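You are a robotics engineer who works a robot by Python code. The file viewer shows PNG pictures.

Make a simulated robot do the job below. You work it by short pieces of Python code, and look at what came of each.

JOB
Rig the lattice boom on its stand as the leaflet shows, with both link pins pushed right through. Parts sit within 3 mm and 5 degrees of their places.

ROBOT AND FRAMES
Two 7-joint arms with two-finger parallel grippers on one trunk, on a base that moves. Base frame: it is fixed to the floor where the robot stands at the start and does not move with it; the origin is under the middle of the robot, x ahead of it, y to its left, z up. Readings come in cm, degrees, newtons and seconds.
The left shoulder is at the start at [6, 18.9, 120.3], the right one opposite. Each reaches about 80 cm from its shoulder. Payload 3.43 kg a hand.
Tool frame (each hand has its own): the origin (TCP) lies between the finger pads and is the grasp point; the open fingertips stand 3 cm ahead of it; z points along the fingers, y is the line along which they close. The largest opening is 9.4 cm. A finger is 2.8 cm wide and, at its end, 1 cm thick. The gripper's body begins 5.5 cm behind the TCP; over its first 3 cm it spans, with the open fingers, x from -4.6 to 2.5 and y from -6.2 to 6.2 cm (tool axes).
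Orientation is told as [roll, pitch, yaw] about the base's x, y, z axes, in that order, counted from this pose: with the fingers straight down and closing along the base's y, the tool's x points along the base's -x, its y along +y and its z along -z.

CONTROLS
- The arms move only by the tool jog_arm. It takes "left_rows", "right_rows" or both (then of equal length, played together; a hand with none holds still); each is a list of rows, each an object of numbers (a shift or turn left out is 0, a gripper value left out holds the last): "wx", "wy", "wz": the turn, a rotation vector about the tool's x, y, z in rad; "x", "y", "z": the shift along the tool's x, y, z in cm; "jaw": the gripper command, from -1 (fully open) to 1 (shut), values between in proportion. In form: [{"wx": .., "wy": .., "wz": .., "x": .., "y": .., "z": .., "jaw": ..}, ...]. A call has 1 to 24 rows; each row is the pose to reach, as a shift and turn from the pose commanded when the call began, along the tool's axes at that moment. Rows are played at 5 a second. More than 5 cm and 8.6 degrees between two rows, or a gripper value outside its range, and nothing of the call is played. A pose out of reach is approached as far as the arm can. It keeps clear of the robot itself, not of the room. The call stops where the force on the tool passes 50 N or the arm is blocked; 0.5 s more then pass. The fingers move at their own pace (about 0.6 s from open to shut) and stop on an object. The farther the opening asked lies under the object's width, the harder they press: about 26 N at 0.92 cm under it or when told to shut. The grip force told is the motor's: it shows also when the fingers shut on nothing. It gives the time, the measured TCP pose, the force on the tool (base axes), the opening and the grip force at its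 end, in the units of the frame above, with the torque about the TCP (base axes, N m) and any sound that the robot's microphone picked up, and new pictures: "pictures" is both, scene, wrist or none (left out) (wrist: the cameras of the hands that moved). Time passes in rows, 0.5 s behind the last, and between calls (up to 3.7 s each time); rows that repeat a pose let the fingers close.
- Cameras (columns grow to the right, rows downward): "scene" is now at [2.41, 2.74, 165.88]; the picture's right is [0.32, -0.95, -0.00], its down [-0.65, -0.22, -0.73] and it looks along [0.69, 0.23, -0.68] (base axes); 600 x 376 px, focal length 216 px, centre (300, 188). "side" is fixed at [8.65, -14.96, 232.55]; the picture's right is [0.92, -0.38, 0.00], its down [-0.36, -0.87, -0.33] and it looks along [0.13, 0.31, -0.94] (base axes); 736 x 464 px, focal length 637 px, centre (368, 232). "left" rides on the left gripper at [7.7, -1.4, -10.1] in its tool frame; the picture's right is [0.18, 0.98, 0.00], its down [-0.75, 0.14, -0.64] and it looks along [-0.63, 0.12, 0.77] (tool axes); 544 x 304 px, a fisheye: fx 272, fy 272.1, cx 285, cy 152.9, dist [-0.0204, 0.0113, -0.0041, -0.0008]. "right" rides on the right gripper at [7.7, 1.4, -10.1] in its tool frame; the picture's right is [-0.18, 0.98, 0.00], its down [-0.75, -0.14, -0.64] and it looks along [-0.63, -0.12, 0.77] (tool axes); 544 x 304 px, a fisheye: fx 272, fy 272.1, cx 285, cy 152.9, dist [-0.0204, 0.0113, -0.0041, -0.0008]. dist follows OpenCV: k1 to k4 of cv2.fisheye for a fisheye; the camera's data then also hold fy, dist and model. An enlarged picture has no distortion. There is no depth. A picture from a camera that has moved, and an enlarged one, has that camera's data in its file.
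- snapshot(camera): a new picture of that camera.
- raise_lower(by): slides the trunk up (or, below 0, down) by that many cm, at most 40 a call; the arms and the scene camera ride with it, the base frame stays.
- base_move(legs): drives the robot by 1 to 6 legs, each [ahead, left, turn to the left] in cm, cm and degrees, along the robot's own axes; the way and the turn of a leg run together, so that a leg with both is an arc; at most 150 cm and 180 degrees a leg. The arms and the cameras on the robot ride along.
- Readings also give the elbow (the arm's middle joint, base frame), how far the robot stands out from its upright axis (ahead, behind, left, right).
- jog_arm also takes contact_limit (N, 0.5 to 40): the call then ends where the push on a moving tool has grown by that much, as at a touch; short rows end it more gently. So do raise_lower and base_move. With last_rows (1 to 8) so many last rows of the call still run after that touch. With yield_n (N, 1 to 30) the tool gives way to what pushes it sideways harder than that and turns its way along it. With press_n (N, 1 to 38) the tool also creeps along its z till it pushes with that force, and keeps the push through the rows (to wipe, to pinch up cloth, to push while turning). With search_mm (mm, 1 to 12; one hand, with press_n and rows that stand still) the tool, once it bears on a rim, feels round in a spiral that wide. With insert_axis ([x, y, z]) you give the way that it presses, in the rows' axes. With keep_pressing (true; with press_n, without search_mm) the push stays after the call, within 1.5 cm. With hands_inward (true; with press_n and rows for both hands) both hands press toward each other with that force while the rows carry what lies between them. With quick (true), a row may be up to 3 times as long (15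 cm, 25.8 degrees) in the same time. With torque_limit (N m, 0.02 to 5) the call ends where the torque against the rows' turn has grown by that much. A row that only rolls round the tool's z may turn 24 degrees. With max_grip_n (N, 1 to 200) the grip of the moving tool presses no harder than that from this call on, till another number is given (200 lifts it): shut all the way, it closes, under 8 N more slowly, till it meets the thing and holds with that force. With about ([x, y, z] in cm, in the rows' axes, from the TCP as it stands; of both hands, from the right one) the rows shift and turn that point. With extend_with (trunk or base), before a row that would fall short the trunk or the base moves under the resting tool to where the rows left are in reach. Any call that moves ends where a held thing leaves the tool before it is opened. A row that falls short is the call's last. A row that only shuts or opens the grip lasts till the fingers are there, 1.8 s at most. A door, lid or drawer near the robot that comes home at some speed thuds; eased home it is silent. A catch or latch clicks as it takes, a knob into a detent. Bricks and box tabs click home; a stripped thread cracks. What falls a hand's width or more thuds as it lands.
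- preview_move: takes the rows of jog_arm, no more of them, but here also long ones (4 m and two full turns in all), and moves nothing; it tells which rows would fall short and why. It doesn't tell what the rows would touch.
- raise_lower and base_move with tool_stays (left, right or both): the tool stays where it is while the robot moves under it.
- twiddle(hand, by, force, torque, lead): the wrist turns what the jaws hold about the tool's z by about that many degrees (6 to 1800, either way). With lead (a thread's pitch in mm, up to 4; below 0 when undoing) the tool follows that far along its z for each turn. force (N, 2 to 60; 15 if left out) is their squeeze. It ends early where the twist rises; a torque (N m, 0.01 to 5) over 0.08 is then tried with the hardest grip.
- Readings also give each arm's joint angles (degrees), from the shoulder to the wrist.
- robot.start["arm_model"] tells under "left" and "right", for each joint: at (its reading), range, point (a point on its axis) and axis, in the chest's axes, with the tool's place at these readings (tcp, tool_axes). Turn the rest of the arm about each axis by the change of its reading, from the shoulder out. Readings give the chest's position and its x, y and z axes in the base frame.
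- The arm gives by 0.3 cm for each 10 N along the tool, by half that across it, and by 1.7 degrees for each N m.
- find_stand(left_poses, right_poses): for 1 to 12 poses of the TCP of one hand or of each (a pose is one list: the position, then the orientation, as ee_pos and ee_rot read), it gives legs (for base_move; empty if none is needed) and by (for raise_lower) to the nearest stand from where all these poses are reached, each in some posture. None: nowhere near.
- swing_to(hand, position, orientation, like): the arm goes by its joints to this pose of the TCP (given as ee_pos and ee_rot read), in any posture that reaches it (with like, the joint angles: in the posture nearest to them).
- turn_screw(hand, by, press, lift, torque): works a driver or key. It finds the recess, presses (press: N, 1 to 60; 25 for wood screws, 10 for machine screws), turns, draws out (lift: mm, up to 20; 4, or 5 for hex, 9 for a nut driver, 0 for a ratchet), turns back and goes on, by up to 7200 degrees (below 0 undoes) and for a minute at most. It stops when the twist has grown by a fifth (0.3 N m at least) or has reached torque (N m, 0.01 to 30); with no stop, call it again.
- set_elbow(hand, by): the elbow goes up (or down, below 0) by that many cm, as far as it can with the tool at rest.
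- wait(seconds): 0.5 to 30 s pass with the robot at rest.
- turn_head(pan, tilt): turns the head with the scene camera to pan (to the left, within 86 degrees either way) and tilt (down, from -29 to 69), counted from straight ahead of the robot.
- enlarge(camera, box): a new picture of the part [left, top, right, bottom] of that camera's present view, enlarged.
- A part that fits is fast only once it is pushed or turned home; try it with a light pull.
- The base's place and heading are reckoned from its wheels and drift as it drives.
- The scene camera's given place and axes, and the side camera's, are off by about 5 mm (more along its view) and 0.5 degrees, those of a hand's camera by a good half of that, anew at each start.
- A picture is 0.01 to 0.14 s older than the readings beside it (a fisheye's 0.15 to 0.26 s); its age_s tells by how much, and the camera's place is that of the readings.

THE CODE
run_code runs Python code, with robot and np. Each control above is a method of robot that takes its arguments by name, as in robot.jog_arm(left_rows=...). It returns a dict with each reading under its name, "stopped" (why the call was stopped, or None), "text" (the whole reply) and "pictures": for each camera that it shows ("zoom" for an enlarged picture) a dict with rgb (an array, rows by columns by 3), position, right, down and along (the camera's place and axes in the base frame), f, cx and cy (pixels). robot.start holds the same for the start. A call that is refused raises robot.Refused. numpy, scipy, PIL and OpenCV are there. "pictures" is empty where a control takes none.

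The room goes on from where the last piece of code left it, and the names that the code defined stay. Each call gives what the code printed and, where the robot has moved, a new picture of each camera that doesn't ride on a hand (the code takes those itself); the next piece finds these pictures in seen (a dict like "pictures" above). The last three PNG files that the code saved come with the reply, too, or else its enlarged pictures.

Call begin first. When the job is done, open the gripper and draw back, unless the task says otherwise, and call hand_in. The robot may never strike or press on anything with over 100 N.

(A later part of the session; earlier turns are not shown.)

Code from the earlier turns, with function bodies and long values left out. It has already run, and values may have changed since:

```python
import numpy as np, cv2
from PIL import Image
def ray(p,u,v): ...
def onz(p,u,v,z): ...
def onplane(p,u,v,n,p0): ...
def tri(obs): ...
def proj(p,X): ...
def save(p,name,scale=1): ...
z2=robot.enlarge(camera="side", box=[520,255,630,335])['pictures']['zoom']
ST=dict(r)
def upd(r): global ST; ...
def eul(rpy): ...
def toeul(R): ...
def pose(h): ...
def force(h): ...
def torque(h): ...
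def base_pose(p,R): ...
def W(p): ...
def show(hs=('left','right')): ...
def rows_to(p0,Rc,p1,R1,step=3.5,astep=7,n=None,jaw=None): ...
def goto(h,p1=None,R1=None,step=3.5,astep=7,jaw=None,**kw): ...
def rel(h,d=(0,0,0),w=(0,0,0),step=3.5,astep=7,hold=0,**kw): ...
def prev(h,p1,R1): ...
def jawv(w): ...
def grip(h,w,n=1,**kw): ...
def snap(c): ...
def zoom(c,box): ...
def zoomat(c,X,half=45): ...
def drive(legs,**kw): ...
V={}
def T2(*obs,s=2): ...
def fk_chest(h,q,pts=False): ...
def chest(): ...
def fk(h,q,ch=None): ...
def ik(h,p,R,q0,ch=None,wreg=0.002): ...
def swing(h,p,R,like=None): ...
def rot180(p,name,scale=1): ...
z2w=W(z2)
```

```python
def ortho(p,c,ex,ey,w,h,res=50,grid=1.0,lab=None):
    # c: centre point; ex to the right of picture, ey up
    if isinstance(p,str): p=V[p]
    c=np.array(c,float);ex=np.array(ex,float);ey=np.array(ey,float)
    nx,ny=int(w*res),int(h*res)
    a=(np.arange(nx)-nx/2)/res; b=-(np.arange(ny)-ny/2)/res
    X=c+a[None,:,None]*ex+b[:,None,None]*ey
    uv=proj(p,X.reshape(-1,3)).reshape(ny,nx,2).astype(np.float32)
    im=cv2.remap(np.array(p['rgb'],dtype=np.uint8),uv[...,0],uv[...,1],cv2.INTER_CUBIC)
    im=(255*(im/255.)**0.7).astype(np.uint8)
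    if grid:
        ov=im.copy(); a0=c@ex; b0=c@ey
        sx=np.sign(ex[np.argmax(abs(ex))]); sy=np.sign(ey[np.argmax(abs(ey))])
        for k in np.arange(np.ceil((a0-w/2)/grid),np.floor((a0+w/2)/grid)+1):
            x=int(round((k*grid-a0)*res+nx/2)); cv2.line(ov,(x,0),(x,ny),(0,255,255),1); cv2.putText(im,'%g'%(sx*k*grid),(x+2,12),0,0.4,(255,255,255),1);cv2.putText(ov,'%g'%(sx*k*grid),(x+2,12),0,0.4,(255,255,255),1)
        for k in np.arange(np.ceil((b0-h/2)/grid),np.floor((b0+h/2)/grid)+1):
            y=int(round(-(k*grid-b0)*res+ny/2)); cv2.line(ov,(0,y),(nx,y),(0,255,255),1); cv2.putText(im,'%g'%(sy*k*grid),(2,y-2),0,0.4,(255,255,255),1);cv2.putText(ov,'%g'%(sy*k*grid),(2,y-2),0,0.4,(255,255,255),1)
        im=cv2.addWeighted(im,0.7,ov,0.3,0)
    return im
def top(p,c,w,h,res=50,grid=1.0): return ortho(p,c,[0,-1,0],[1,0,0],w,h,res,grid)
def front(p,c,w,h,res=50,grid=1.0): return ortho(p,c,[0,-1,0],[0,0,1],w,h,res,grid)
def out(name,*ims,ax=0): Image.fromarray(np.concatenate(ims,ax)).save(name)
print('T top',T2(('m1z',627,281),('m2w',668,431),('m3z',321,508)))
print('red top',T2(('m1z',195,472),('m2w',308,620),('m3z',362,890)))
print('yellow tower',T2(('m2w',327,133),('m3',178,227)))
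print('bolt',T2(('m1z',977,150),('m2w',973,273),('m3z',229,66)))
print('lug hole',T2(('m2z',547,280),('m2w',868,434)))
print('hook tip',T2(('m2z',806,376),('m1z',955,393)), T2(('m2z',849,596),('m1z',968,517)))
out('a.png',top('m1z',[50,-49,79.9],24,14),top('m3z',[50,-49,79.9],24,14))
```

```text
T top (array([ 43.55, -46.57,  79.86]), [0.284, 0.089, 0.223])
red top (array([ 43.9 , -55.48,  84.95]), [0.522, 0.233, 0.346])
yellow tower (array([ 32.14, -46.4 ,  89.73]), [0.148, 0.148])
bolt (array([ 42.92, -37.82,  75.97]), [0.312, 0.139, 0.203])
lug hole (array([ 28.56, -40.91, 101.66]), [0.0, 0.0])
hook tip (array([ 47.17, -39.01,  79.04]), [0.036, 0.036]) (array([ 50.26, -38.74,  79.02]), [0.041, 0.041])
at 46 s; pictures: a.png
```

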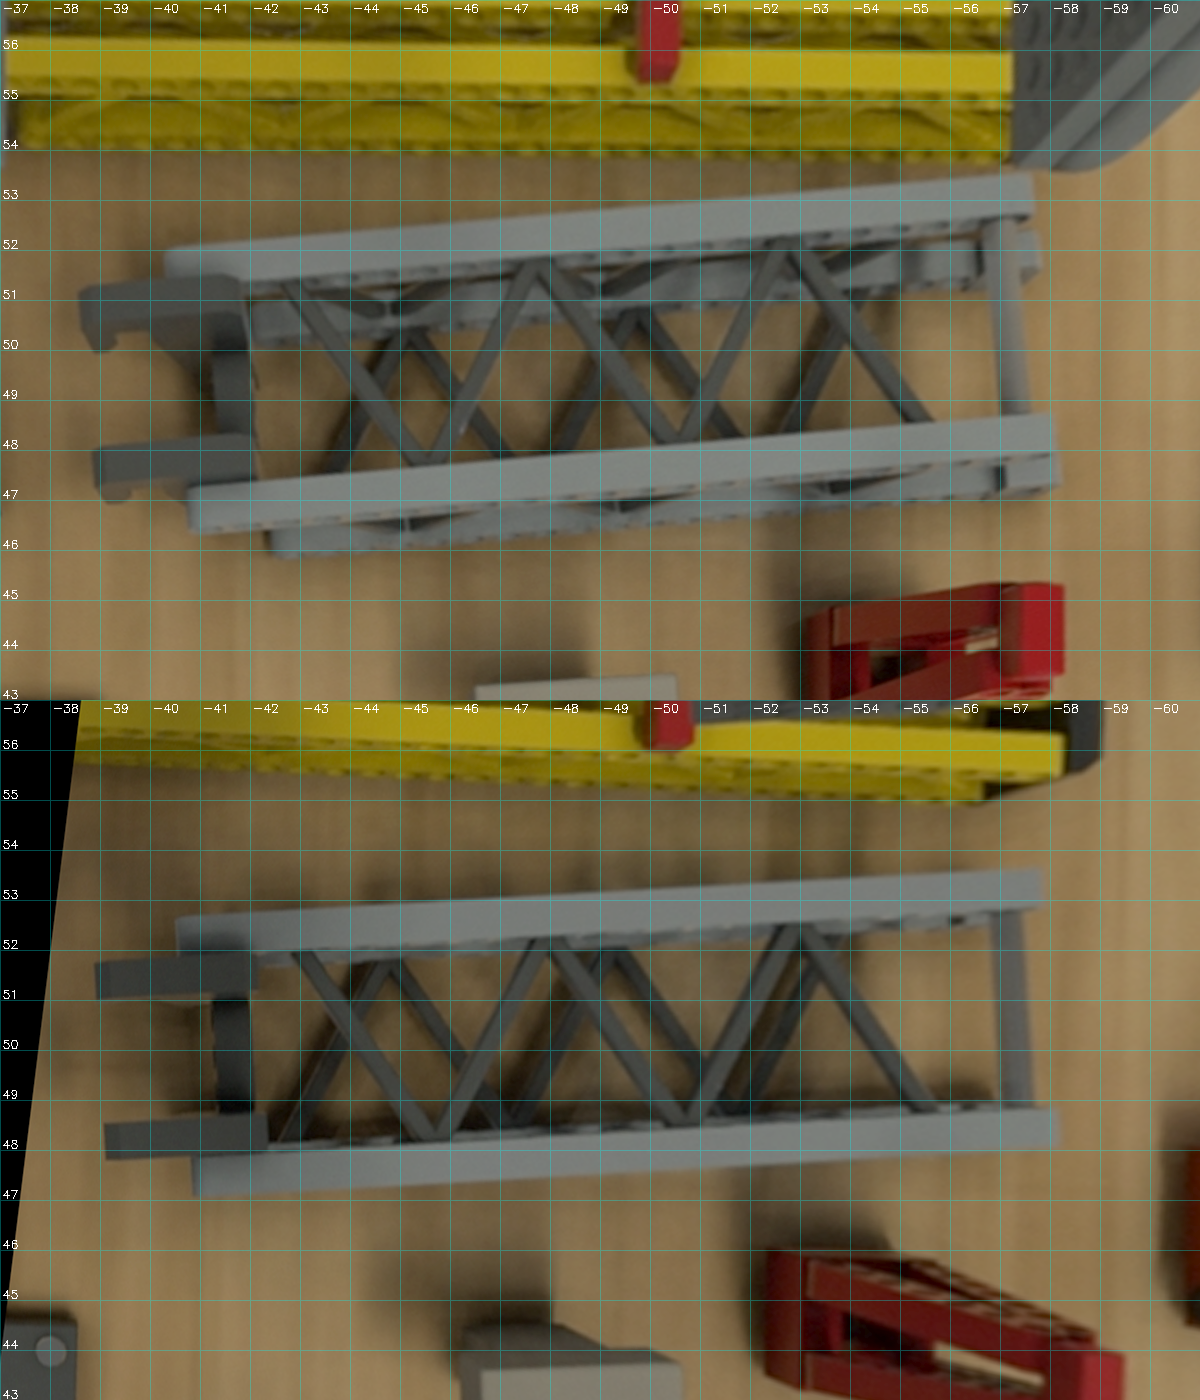

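```python
def settle(t=0.6): return upd(robot.wait(seconds=t))
settle(); show('right')
V['m4z']=zoomat('right',[49,-49,79],125)
out('a.png',top('m3z',[50,-49,79.9],24,12),top('m4z',[50,-49,79.9],24,12))
```

```text
right p [ 48.32 -47.06  95.24] rpy [ -0.4   0.  -86.2] F [ 0.49  0.21 -0.2 ] T [-0.   -0.03 -0.02] open 9.4 grip 0.1 
    q [1.3, 75.2, 10.0, 40.8, -0.1, 54.1, 83.7] elbow [ 24.34 -46.   128.96]
robot [-12.76 -25.46] -1.4 chest z 127.09 t 46.1
at 46 s; pictures: scene, side, a.png
```

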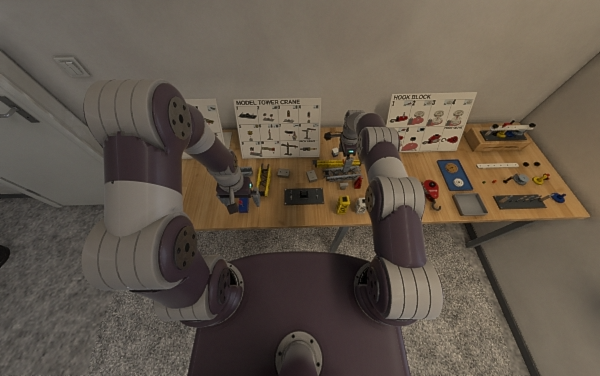

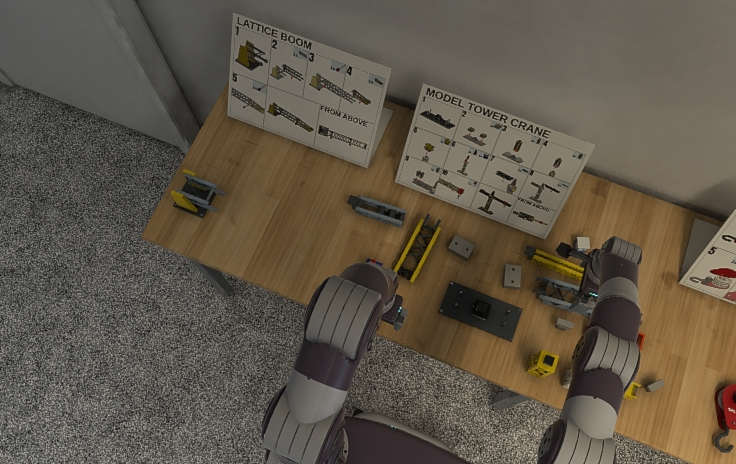

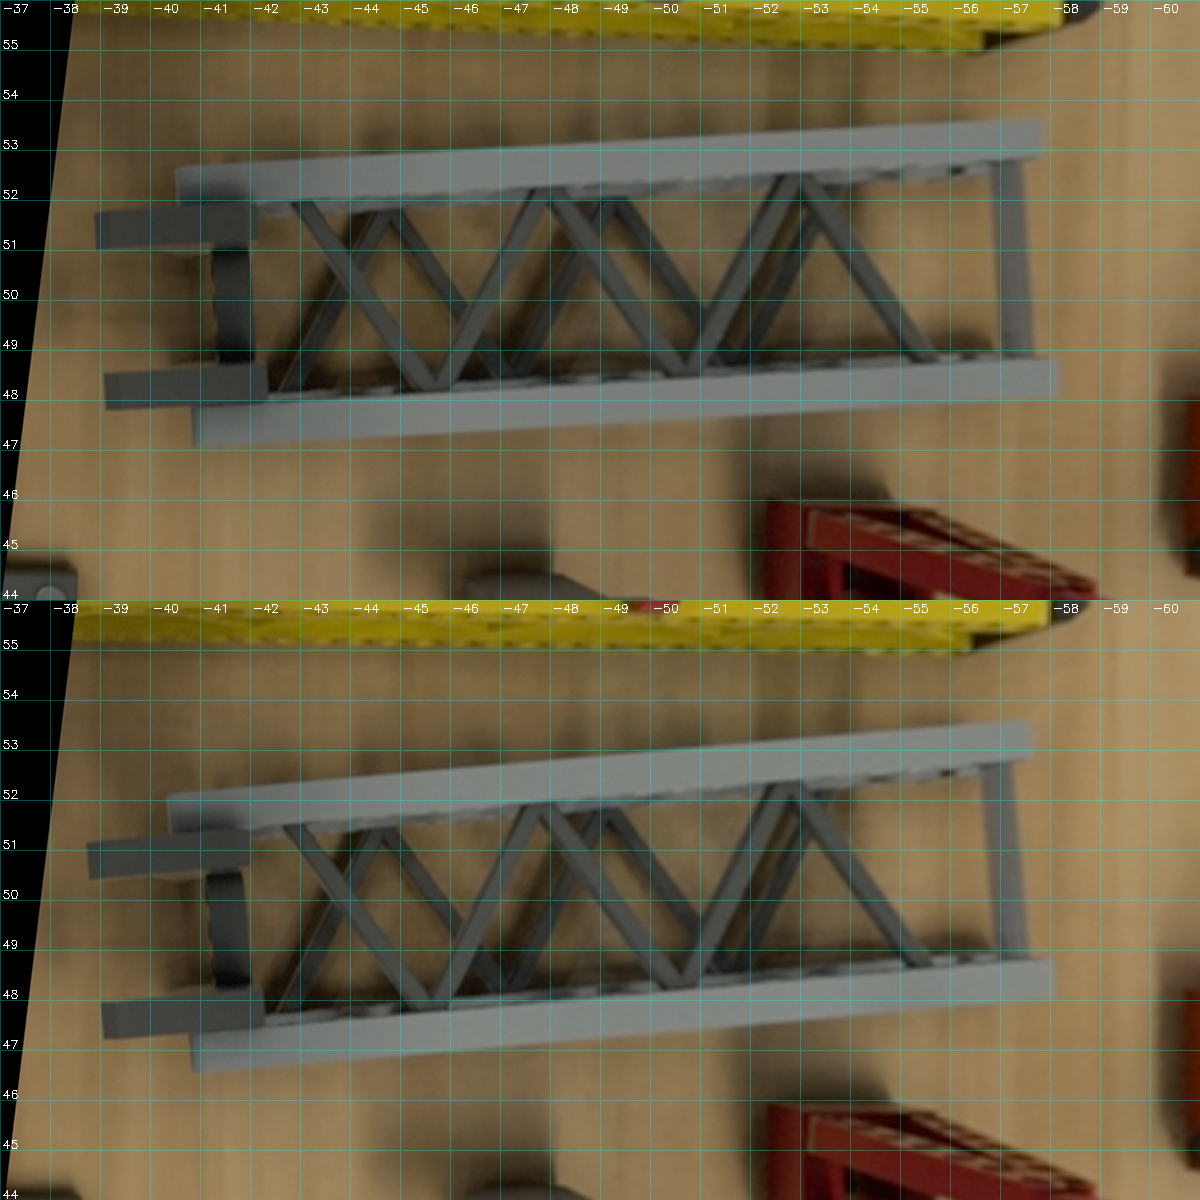

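```python
sd=W(seen['side'])
for z in (20,30,40): print(z,onz(sd,400,418,z))
print('leg foot',onz(sd,495,405,0))
print(robot.find_stand(right_poses=[sum(base_pose([49.8,-46,z],eul([0,0,-85])),[]) for z in (79.4,95)]))
c,C=chest()
for dx in (0,5,8):
  for dz in (0,-6,-12):
    print(dx,dz,[ (np.round(q).astype(int).tolist(),round(e,2)) for q,e in [ik('right',np.array([49.8,-46,z]),eul([0,0,-85]),ST['right_joint angles'],(c+[dx,0,dz],C)) for z in (79.4,95)]])
```

```text
20 [ 10.73 -21.53  20.  ]
30 [ 10.01 -21.3   30.  ]
40 [  9.3  -21.07  40.  ]
leg foot [ 29.06 -51.38   0.  ]
{'stopped': None, 'text': 'legs: [[15.0, 0.0, 0.0]]\nby: -10.0', 'legs': [[15.0, 0.0, 0.0]], 'by': -10.0, 'pictures': {}}
0 0 [([0, 116, -12, 20, 0, 54, 84], 3.2), ([0, 89, -12, 48, 0, 55, 84], 0.47)]
0 -6 [([0, 106, -12, 29, 0, 55, 84], 1.37), ([0, 79, -12, 57, 0, 55, 84], 0.9)]
0 -12 [([0, 95, -12, 41, 0, 55, 84], 0.55), ([0, 69, -12, 65, 0, 55, 84], 1.93)]
5 0 [([0, 103, 3, 26, 0, 47, 83], 0.0), ([0, 65, 18, 53, 0, 44, 83], 0.0)]
5 -6 [([0, 83, 14, 40, 0, 43, 83], 0.0), ([0, 57, 17, 58, 0, 48, 83], 0.0)]
5 -12 [([0, 71, 17, 49, 0, 43, 83], 0.0), ([0, 50, 15, 61, 0, 54, 83], 0.0)]
8 0 [([0, 89, 17, 38, 0, 36, 83], 0.0), ([0, 58, 23, 62, 0, 38, 83], 0.0)]
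8 -6 [([0, 75, 22, 49, 0, 35, 83], 0.0), ([0, 50, 21, 67, 0, 42, 83], 0.0)]
8 -12 [([0, 63, 23, 58, 0, 36, 83], 0.0), ([0, 44, 18, 70, 0, 48, 83], 0.0)]
at 46 s; pictures: scene, side
```

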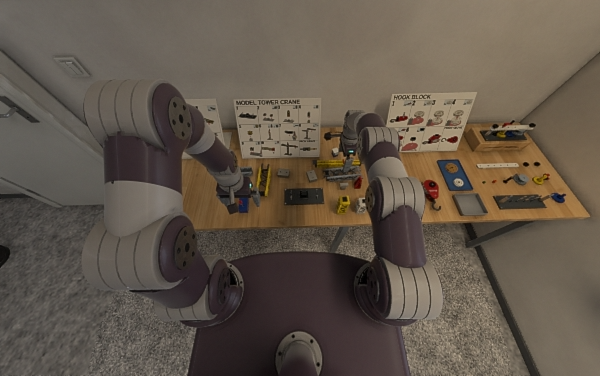

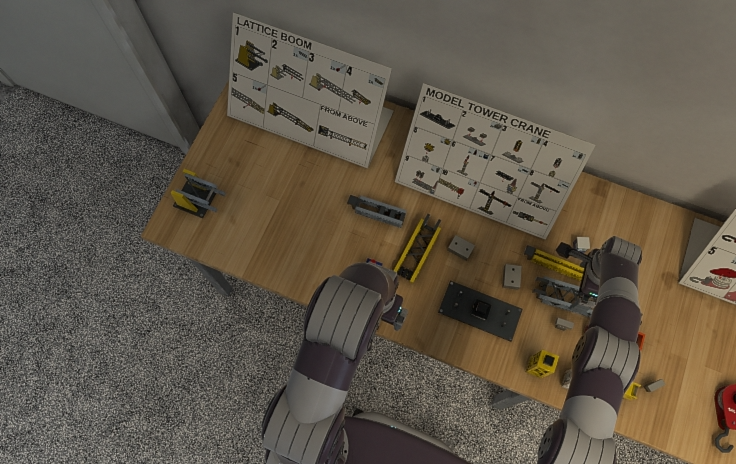

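```python
drive([[8,0,0]],tool_stays='right')
upd(robot.raise_lower(by=-3,tool_stays='both'))
goto('right',[49.8,-46,89],eul([0,0,-85]),jaw=jawv(7.0)); settle(); show()
V['m5']=snap('right'); save(V['m5'],'b.png',2)
V['m5z']=zoomat('right',[49.8,-47,79],150)
out('a.png',top('m5z',[50,-49,80.2],24,14))
```

```text
left p [ 30.2   -7.28 105.88] rpy [-0.3 -0.1 -1.4] F [-0.42  0.28 -0.2 ] T [-0.01  0.01 -0.02] open 9.42 grip 0.2 
    q [0.9, 5.1, 36.4, 114.8, 0.7, 23.5, -1.4] elbow [ 15.95  -7.38 149.66]
right p [ 49.85 -45.82  89.24] rpy [ -0.1  -0.1 -85.2] F [ 1.41 -0.42 -0.1 ] T [ 0.01 -0.03 -0.02] open 6.99 grip 0.1 
    q [-0.2, 62.4, 24.1, 56.4, -0.1, 37.0, 84.0] elbow [ 30.85 -45.11 129.46]
robot [ -4.91 -25.68] -1.4 chest z 124.4 t 51.1
at 51 s; pictures: scene, side, b.png, a.png
```

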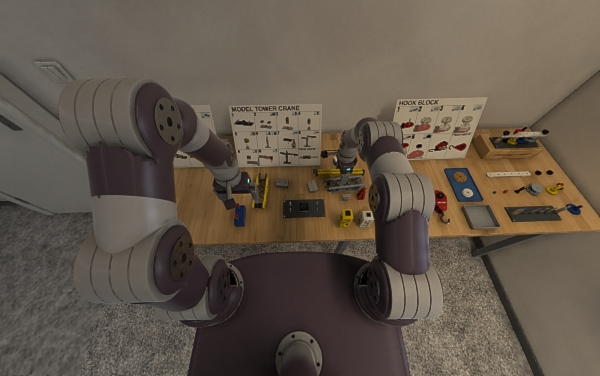

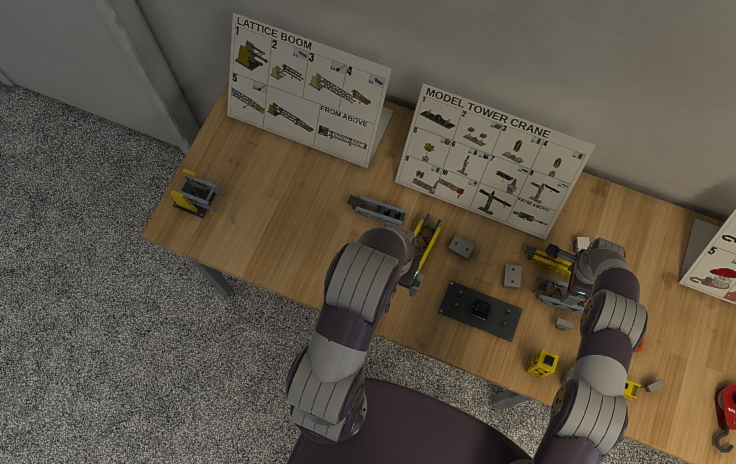

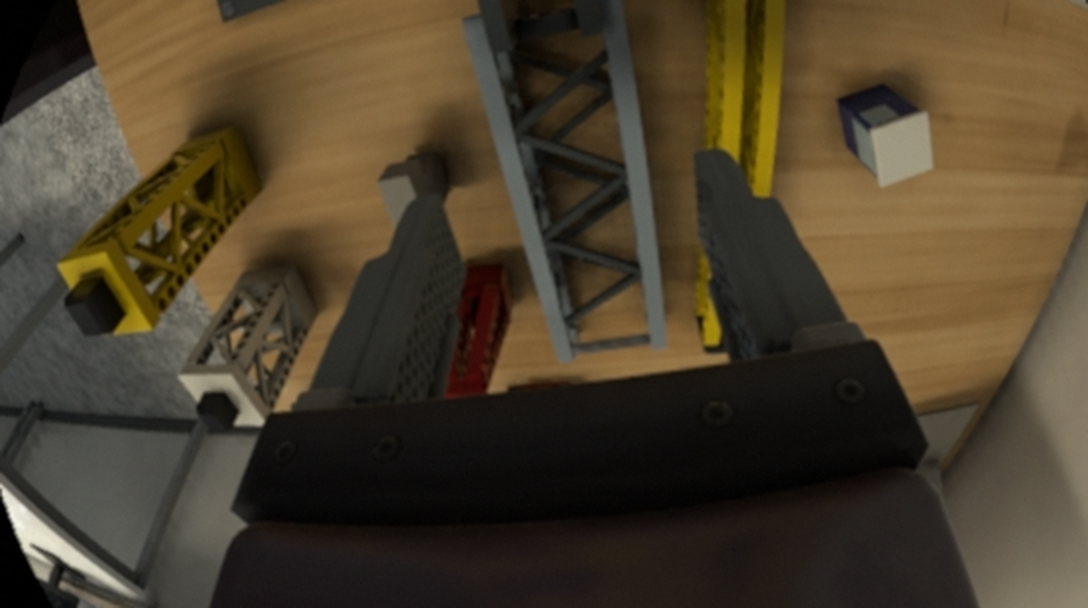

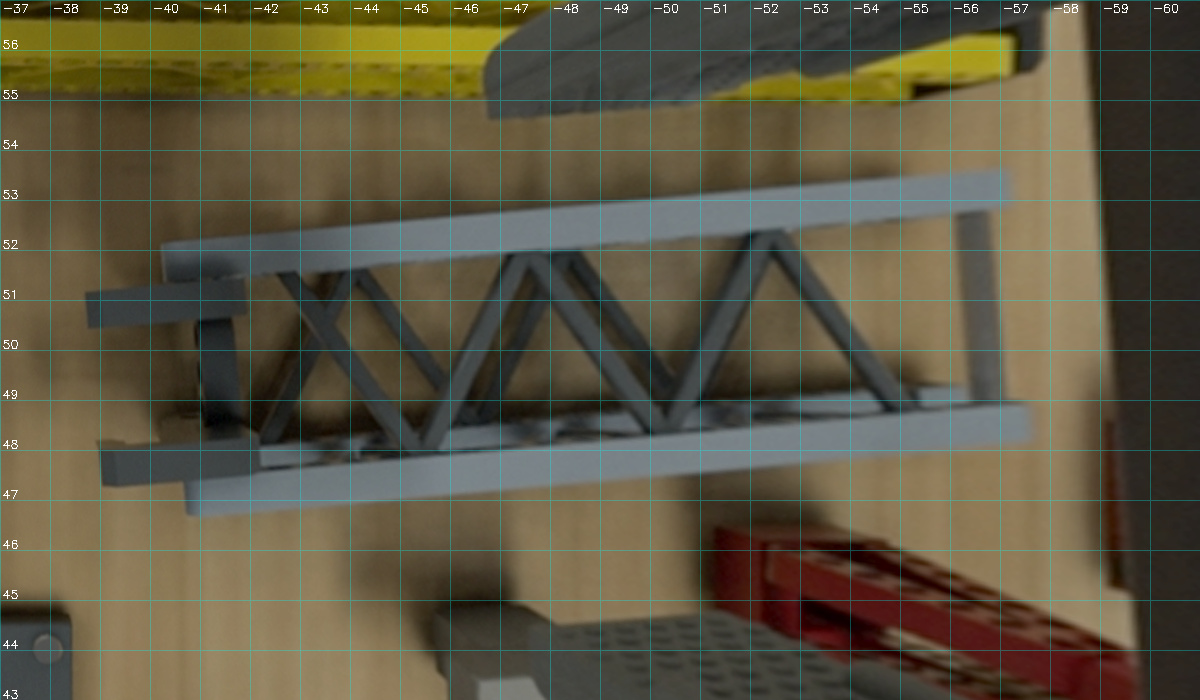

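```python
goto('right',[49.87,-46,84],eul([0,0,-85]),step=2); show('right')
goto('right',[49.87,-46,79.3],eul([0,0,-85]),step=0.6,contact_limit=4); settle(); show('right')
V['m6']=snap('right'); save(V['m6'],'b.png',2)
```

```text
right p [ 49.84 -46.17  83.82] rpy [  0.1  -0.1 -84.7] F [-0.78 -0.64  0.1 ] T [-0.02 -0.04  0.04] open 6.99 grip 0.0 
    q [0.2, 72.4, 22.4, 49.7, -0.1, 35.3, 83.2] elbow [ 31.29 -45.57 124.11]
robot [ -4.91 -25.68] -1.4 chest z 124.4 t 52.0
right p [ 49.93 -45.86  79.22] rpy [  0.   -0.1 -85.2] F [ 1.27 -0.71  0.9 ] T [-0.   -0.01 -0.02] open 6.99 grip 0.1 
    q [-0.1, 82.7, 19.2, 42.3, -0.1, 35.7, 83.9] elbow [ 30.87 -45.55 119.84]
robot [ -4.91 -25.68] -1.4 chest z 124.4 t 54.9
at 55 s; pictures: scene, side, b.png
```

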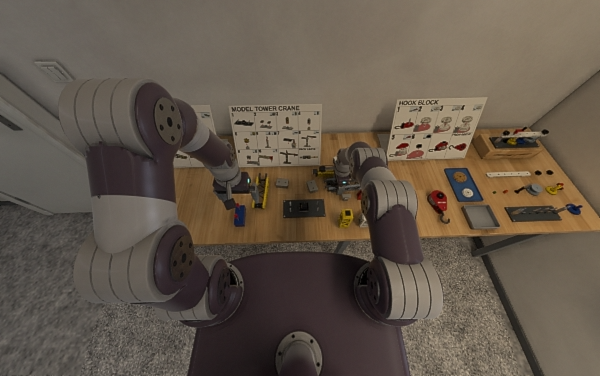

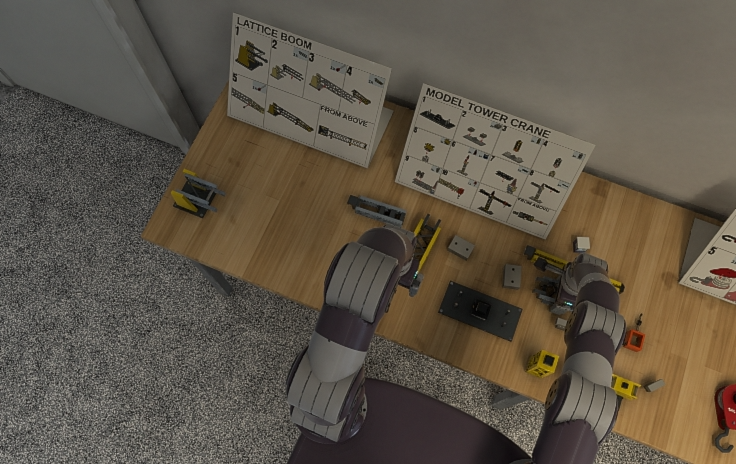

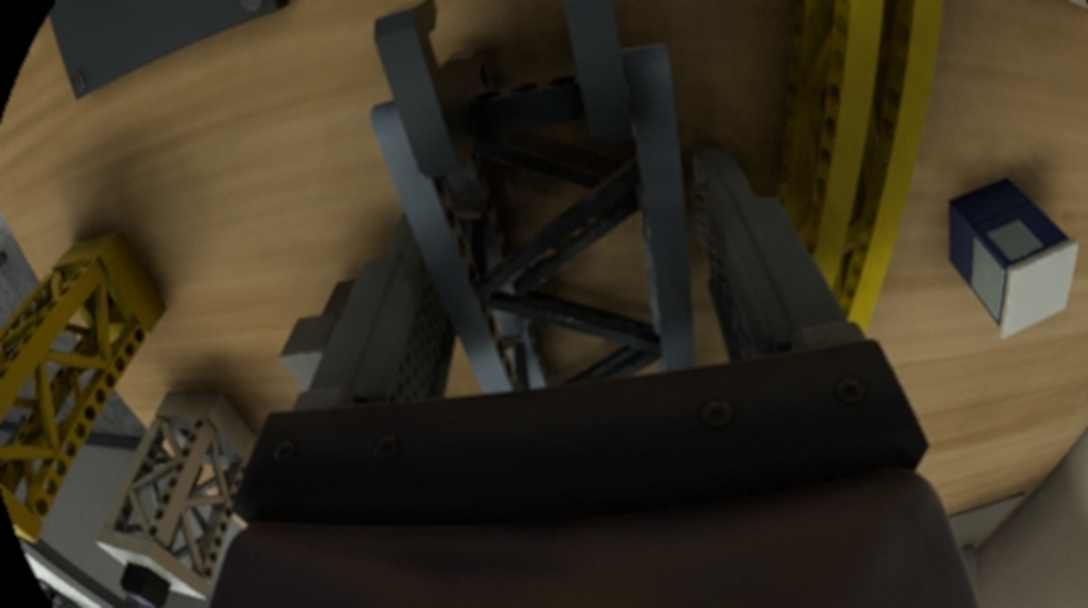

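```python
grip('right',5.9); grip('right',0,n=2); settle(); show('right')
V['m7']=snap('right'); G_mid=pose('right')
rel('right',[0,0,3],step=0.7); settle(1); show('right')
V['m8']=snap('right'); out('a.png',np.array(V['m7']['rgb'],np.uint8),np.array(V['m8']['rgb'],np.uint8))
```

```text
right p [ 49.94 -45.86  79.22] rpy [ -0.2   0.1 -85.2] F [0.71 0.71 0.3 ] T [-0.01 -0.01  0.02] open 5.95 grip 25.0 
    q [0.0, 82.8, 19.1, 42.2, 0.1, 35.9, 83.6] elbow [ 30.91 -45.67 119.83]
robot [ -4.91 -25.68] -1.4 chest z 124.4 t 56.9
right p [ 49.82 -45.91  82.17] rpy [ -0.2   0.2 -85.2] F [-0.71 -0.14 -0.5 ] T [-0.03  0.    0.01] open 5.95 grip 25.0 
    q [0.0, 75.8, 21.4, 47.3, 0.3, 35.5, 83.5] elbow [ 31.2  -45.55 122.8 ]
robot [ -4.91 -25.68] -1.4 chest z 124.4 t 59.3
at 59 s; pictures: scene, side, a.png
```

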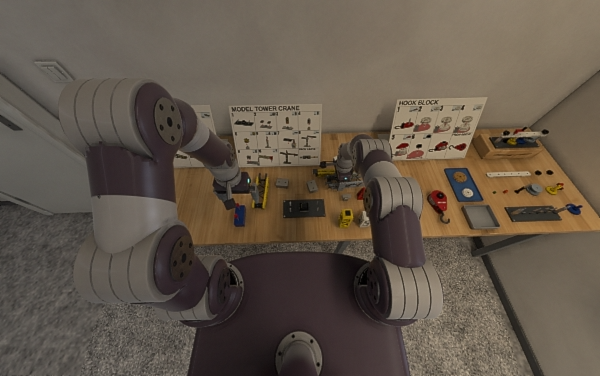

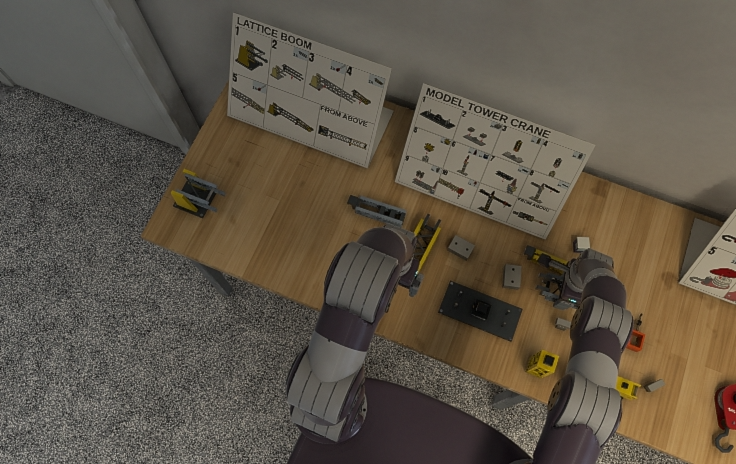

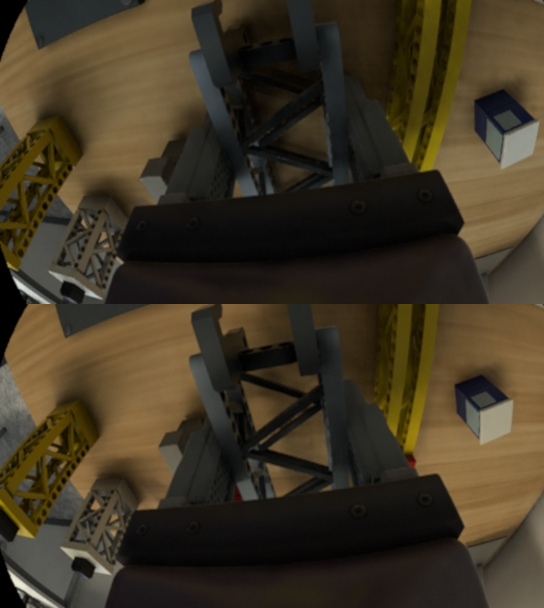

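```python
goto('right',[49.8,-46,99],eul([0,0,-85]),step=2); settle(); show('right')
V['m9']=snap('right')
ims=[]
for z in (74.5,75.3,76.1):
    ims.append(np.concatenate([top(k,[42,-35,z],8,8,res=36) for k in ('m4z','m5z','m7','m8','m9')],1))
out('a.png',*ims)
```

```text
right p [ 49.86 -46.04  98.88] rpy [  0.1   0.1 -84.7] F [ 0.85 -0.28 -0.4 ] T [-0.01  0.    0.  ] open 5.95 grip 24.9 
    q [0.3, 48.1, 23.6, 64.8, 0.2, 43.2, 82.8] elbow [ 28.33 -45.42 136.87]
robot [ -4.91 -25.68] -1.4 chest z 124.4 t 62.1
at 62 s; pictures: scene, side, a.png
```

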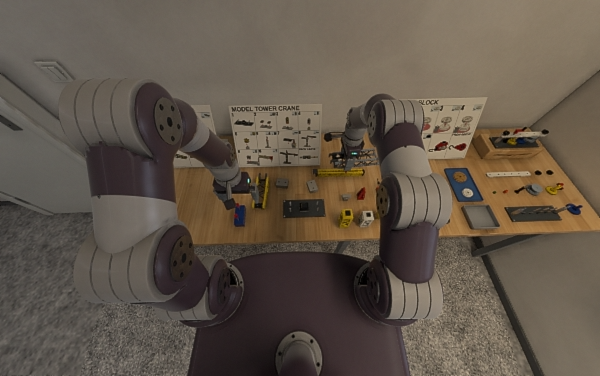

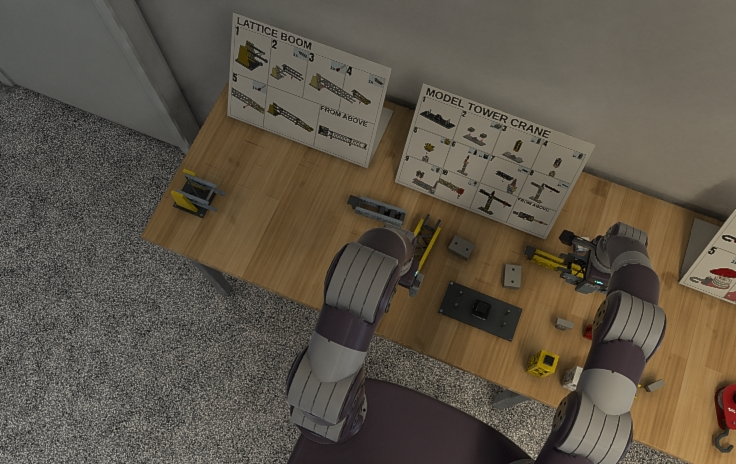

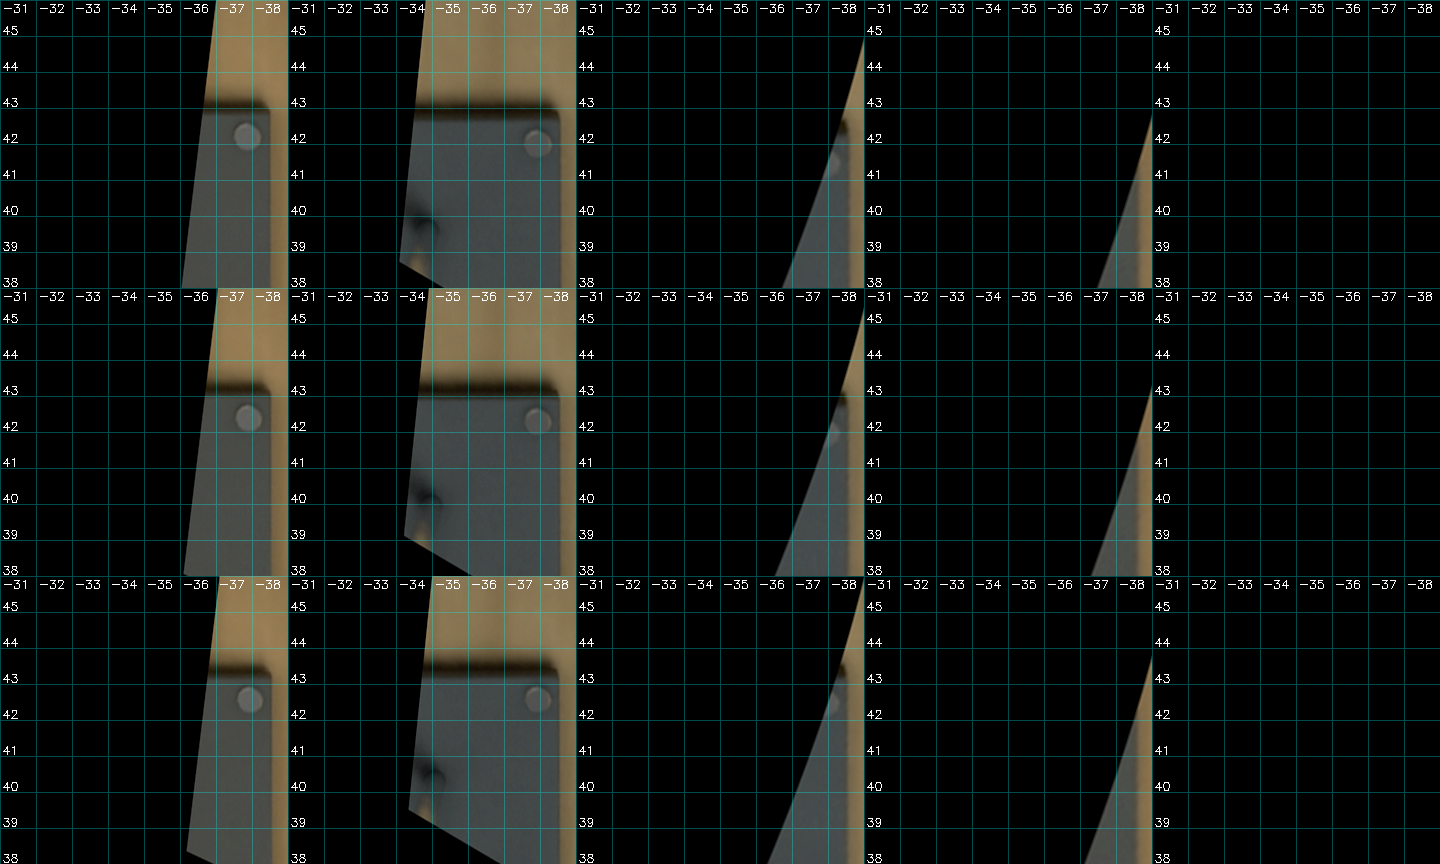

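```python
goto('right',[47,-44,103],eul([0,0,-90]),step=2,astep=3)
drive([[-13,0,1.4],[0,64,0]]); settle(); show()
```

```text
left p [ 17.99  56.31 105.68] rpy [-0.3 -0.1 -0.9] F [ 0.99  0.71 -0.3 ] T [-0.02  0.02  0.02] open 9.42 grip 0.0 
    q [0.9, 5.1, 36.4, 114.8, 0.7, 23.5, -1.4] elbow [  3.84  56.45 149.68]
right p [ 34.97  19.76 102.94] rpy [  0.   0. -90.] F [ 0.28  0.99 -0.9 ] T [ 0.02 -0.02  0.  ] open 5.95 grip 24.9 
    q [-2.3, 36.9, 26.2, 74.3, -0.1, 42.5, 91.2] elbow [ 13.59  19.01 141.27]
robot [-17.1  37.7] -0.9 chest z 124.39 t 68.4
at 68 s; pictures: scene, side
```

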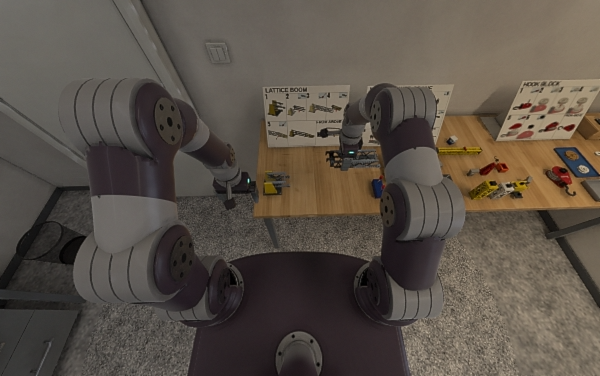

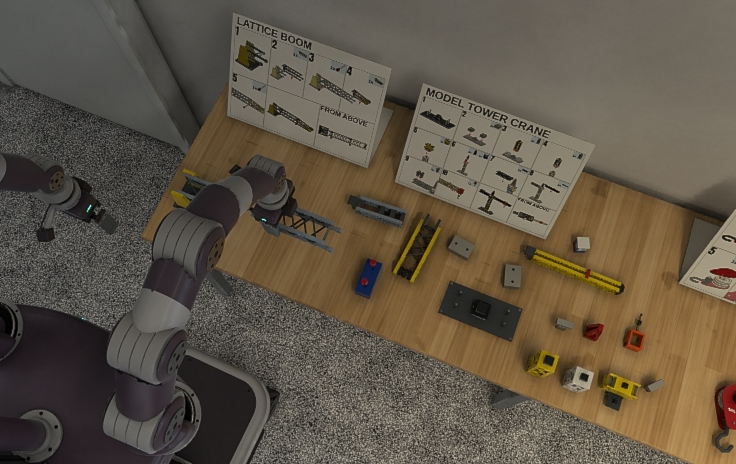

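```python
goto('left',[38,48,96],eul([0,0,0])); settle(); show('left')
V['t1']=zoomat('left',[38,46,81],90)
goto('left',[26,48,96],eul([0,-10,0])); settle(); show('left')
V['t2']=zoomat('left',[38,46,81],75)
save(V['t1'],'a.png',2); save(V['t2'],'b.png',2)
for p_,R_ in (([24,45,86],eul([0,-45,0])),([24,42,86],eul([0,-45,-10])),([24,42,84],eul([0,-50,-15]))):
    print(ik('left',np.array(p_,float),R_,[-10,30,70,70,0,-40,0]))
```

```text
left p [37.8  47.81 96.01] rpy [0.1 0.  0.1] F [0.   0.14 0.1 ] T [-0.03  0.01  0.01] open 9.42 grip 0.0 
    q [-9.1, 52.5, 22.2, 64.5, -0.1, 40.8, 10.3] elbow [ 17.52  51.34 134.76]
robot [-17.1  37.7] -0.9 chest z 124.38 t 70.9
left p [26.13 48.05 96.2 ] rpy [-0.2 -9.7 -0.3] F [ 1.13 -0.28 -0.2 ] T [0. 0. 0.] open 9.42 grip 0.1 
    q [-12.9, 25.1, 43.7, 93.7, -15.6, 8.1, 29.0] elbow [ 11.3   51.07 141.14]
robot [-17.1   37.71] -0.9 chest z 124.34 t 72.8
(array([-28.37,  36.3 ,  76.84,  73.  ,  26.72, -50.43,   3.94]), 0.0006783033201473306)
(array([-29.12,  36.13,  77.19,  71.78,  18.56, -49.82,   2.32]), 0.0005578018579480978)
(array([-26.82,  43.3 ,  79.44,  65.15,  11.59, -57.73,   2.09]), 0.0005353202250517063)
at 73 s; pictures: scene, side, a.png, b.png
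```

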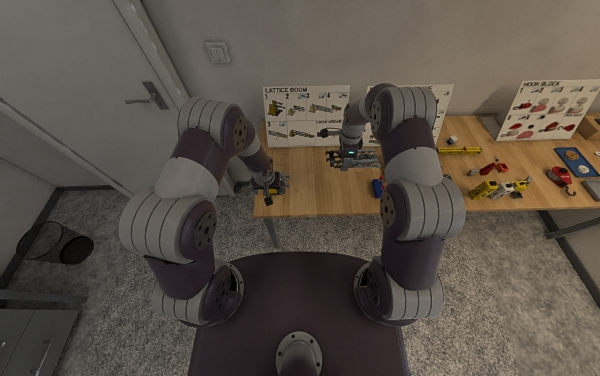

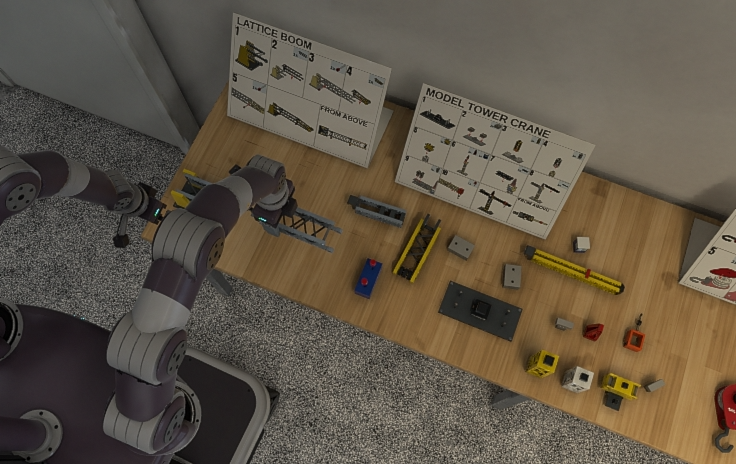

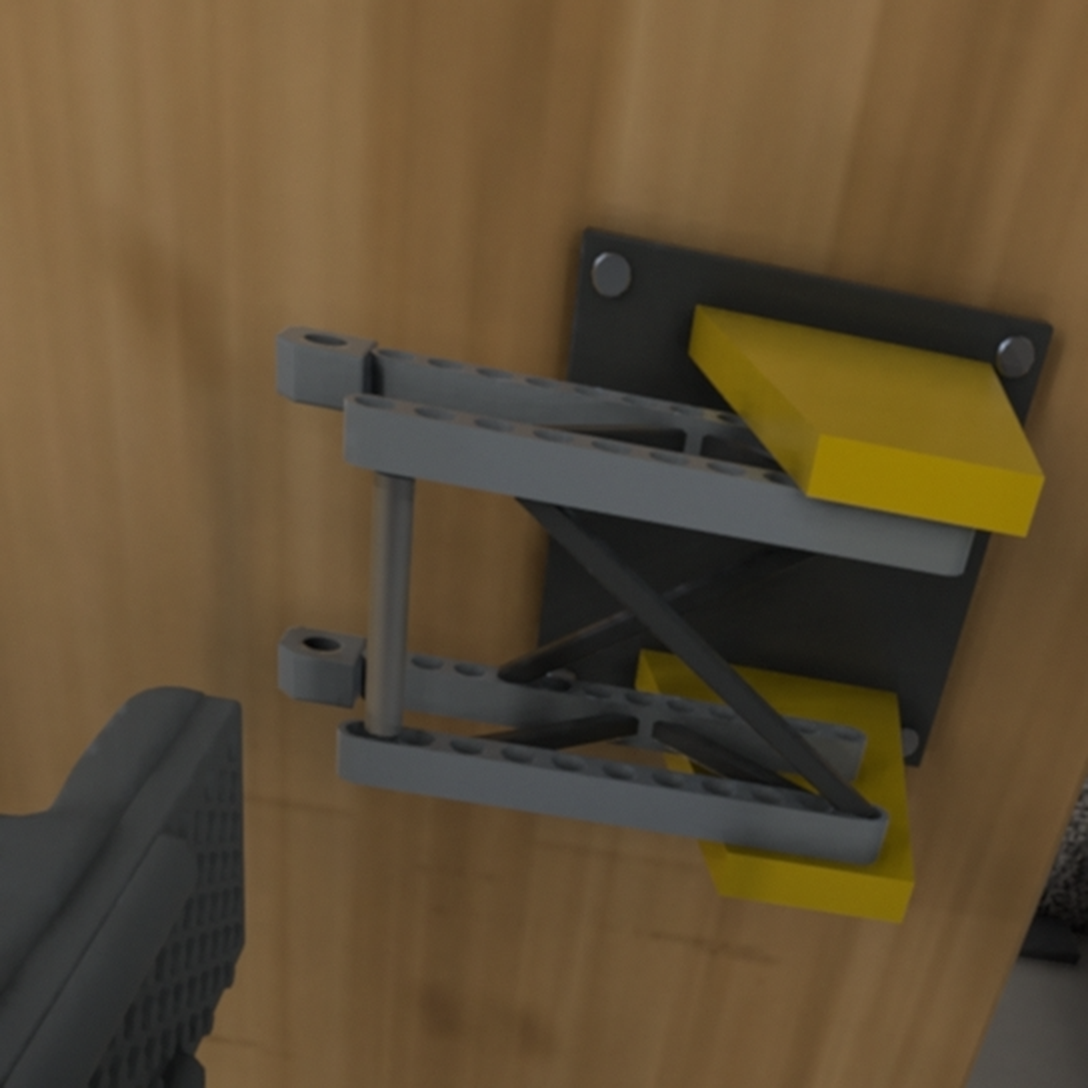

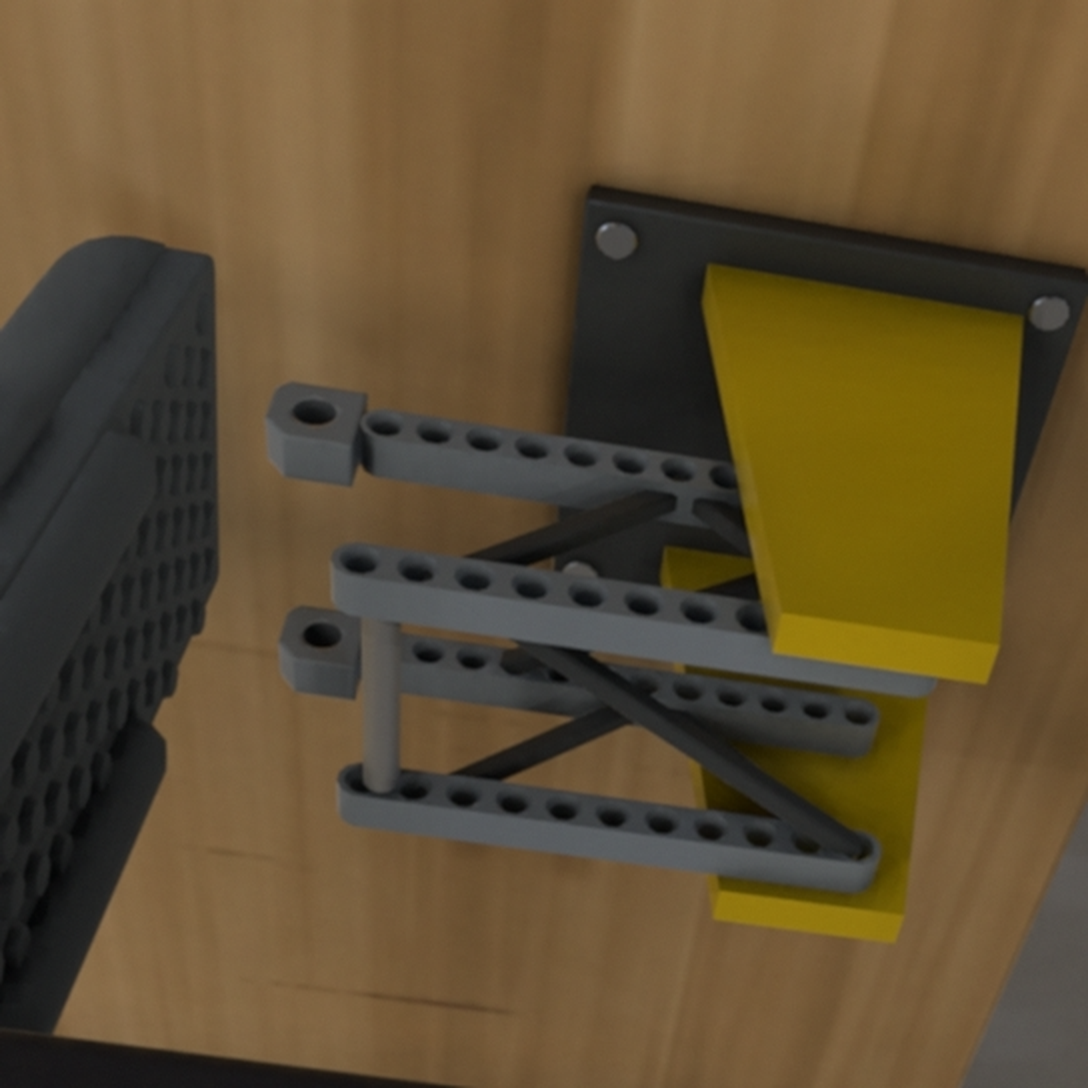

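```python
goto('left',[20,48,98],eul([0,0,0]))
Ro=eul([0,-45,-5])
q,e=ik('left',np.array([21,46,96.]),Ro,[-20,20,70,80,20,-40,0]); print(q,e)
swing('left',[21,46,96],Ro,like=q); show('left')
goto('left',[24,43,85],Ro,step=2); settle(); show('left')
V['t3']=zoomat('left',[38,45,81],90); save(V['t3'],'a.png',2)
```

```text
[-26.77   8.43  77.59  98.92  21.04 -49.59   2.55] 0.0003490941696633125
left p [21.   45.88 95.93] rpy [ -0.1 -44.8  -5. ] F [-0.28 -0.28  0.2 ] T [-0.01  0.01 -0.03] open 9.42 grip 0.1 
    q [-27.1, 8.1, 71.4, 105.6, 21.2, -49.9, 2.7] elbow [  5.28  48.04 137.73]
robot [-17.1   37.71] -0.9 chest z 122.63 t 75.2
left p [24.05 43.18 85.01] rpy [ -0.  -44.9  -5. ] F [-0.07 -0.78  1.1 ] T [-0.02 -0.04  0.02] open 9.42 grip 0.0 
    q [-29.5, 36.7, 72.4, 77.8, 22.9, -51.4, 3.8] elbow [  9.09  44.7  126.71]
robot [-17.1   37.71] -0.9 chest z 122.61 t 77.6
at 78 s; pictures: scene, side, a.png
```

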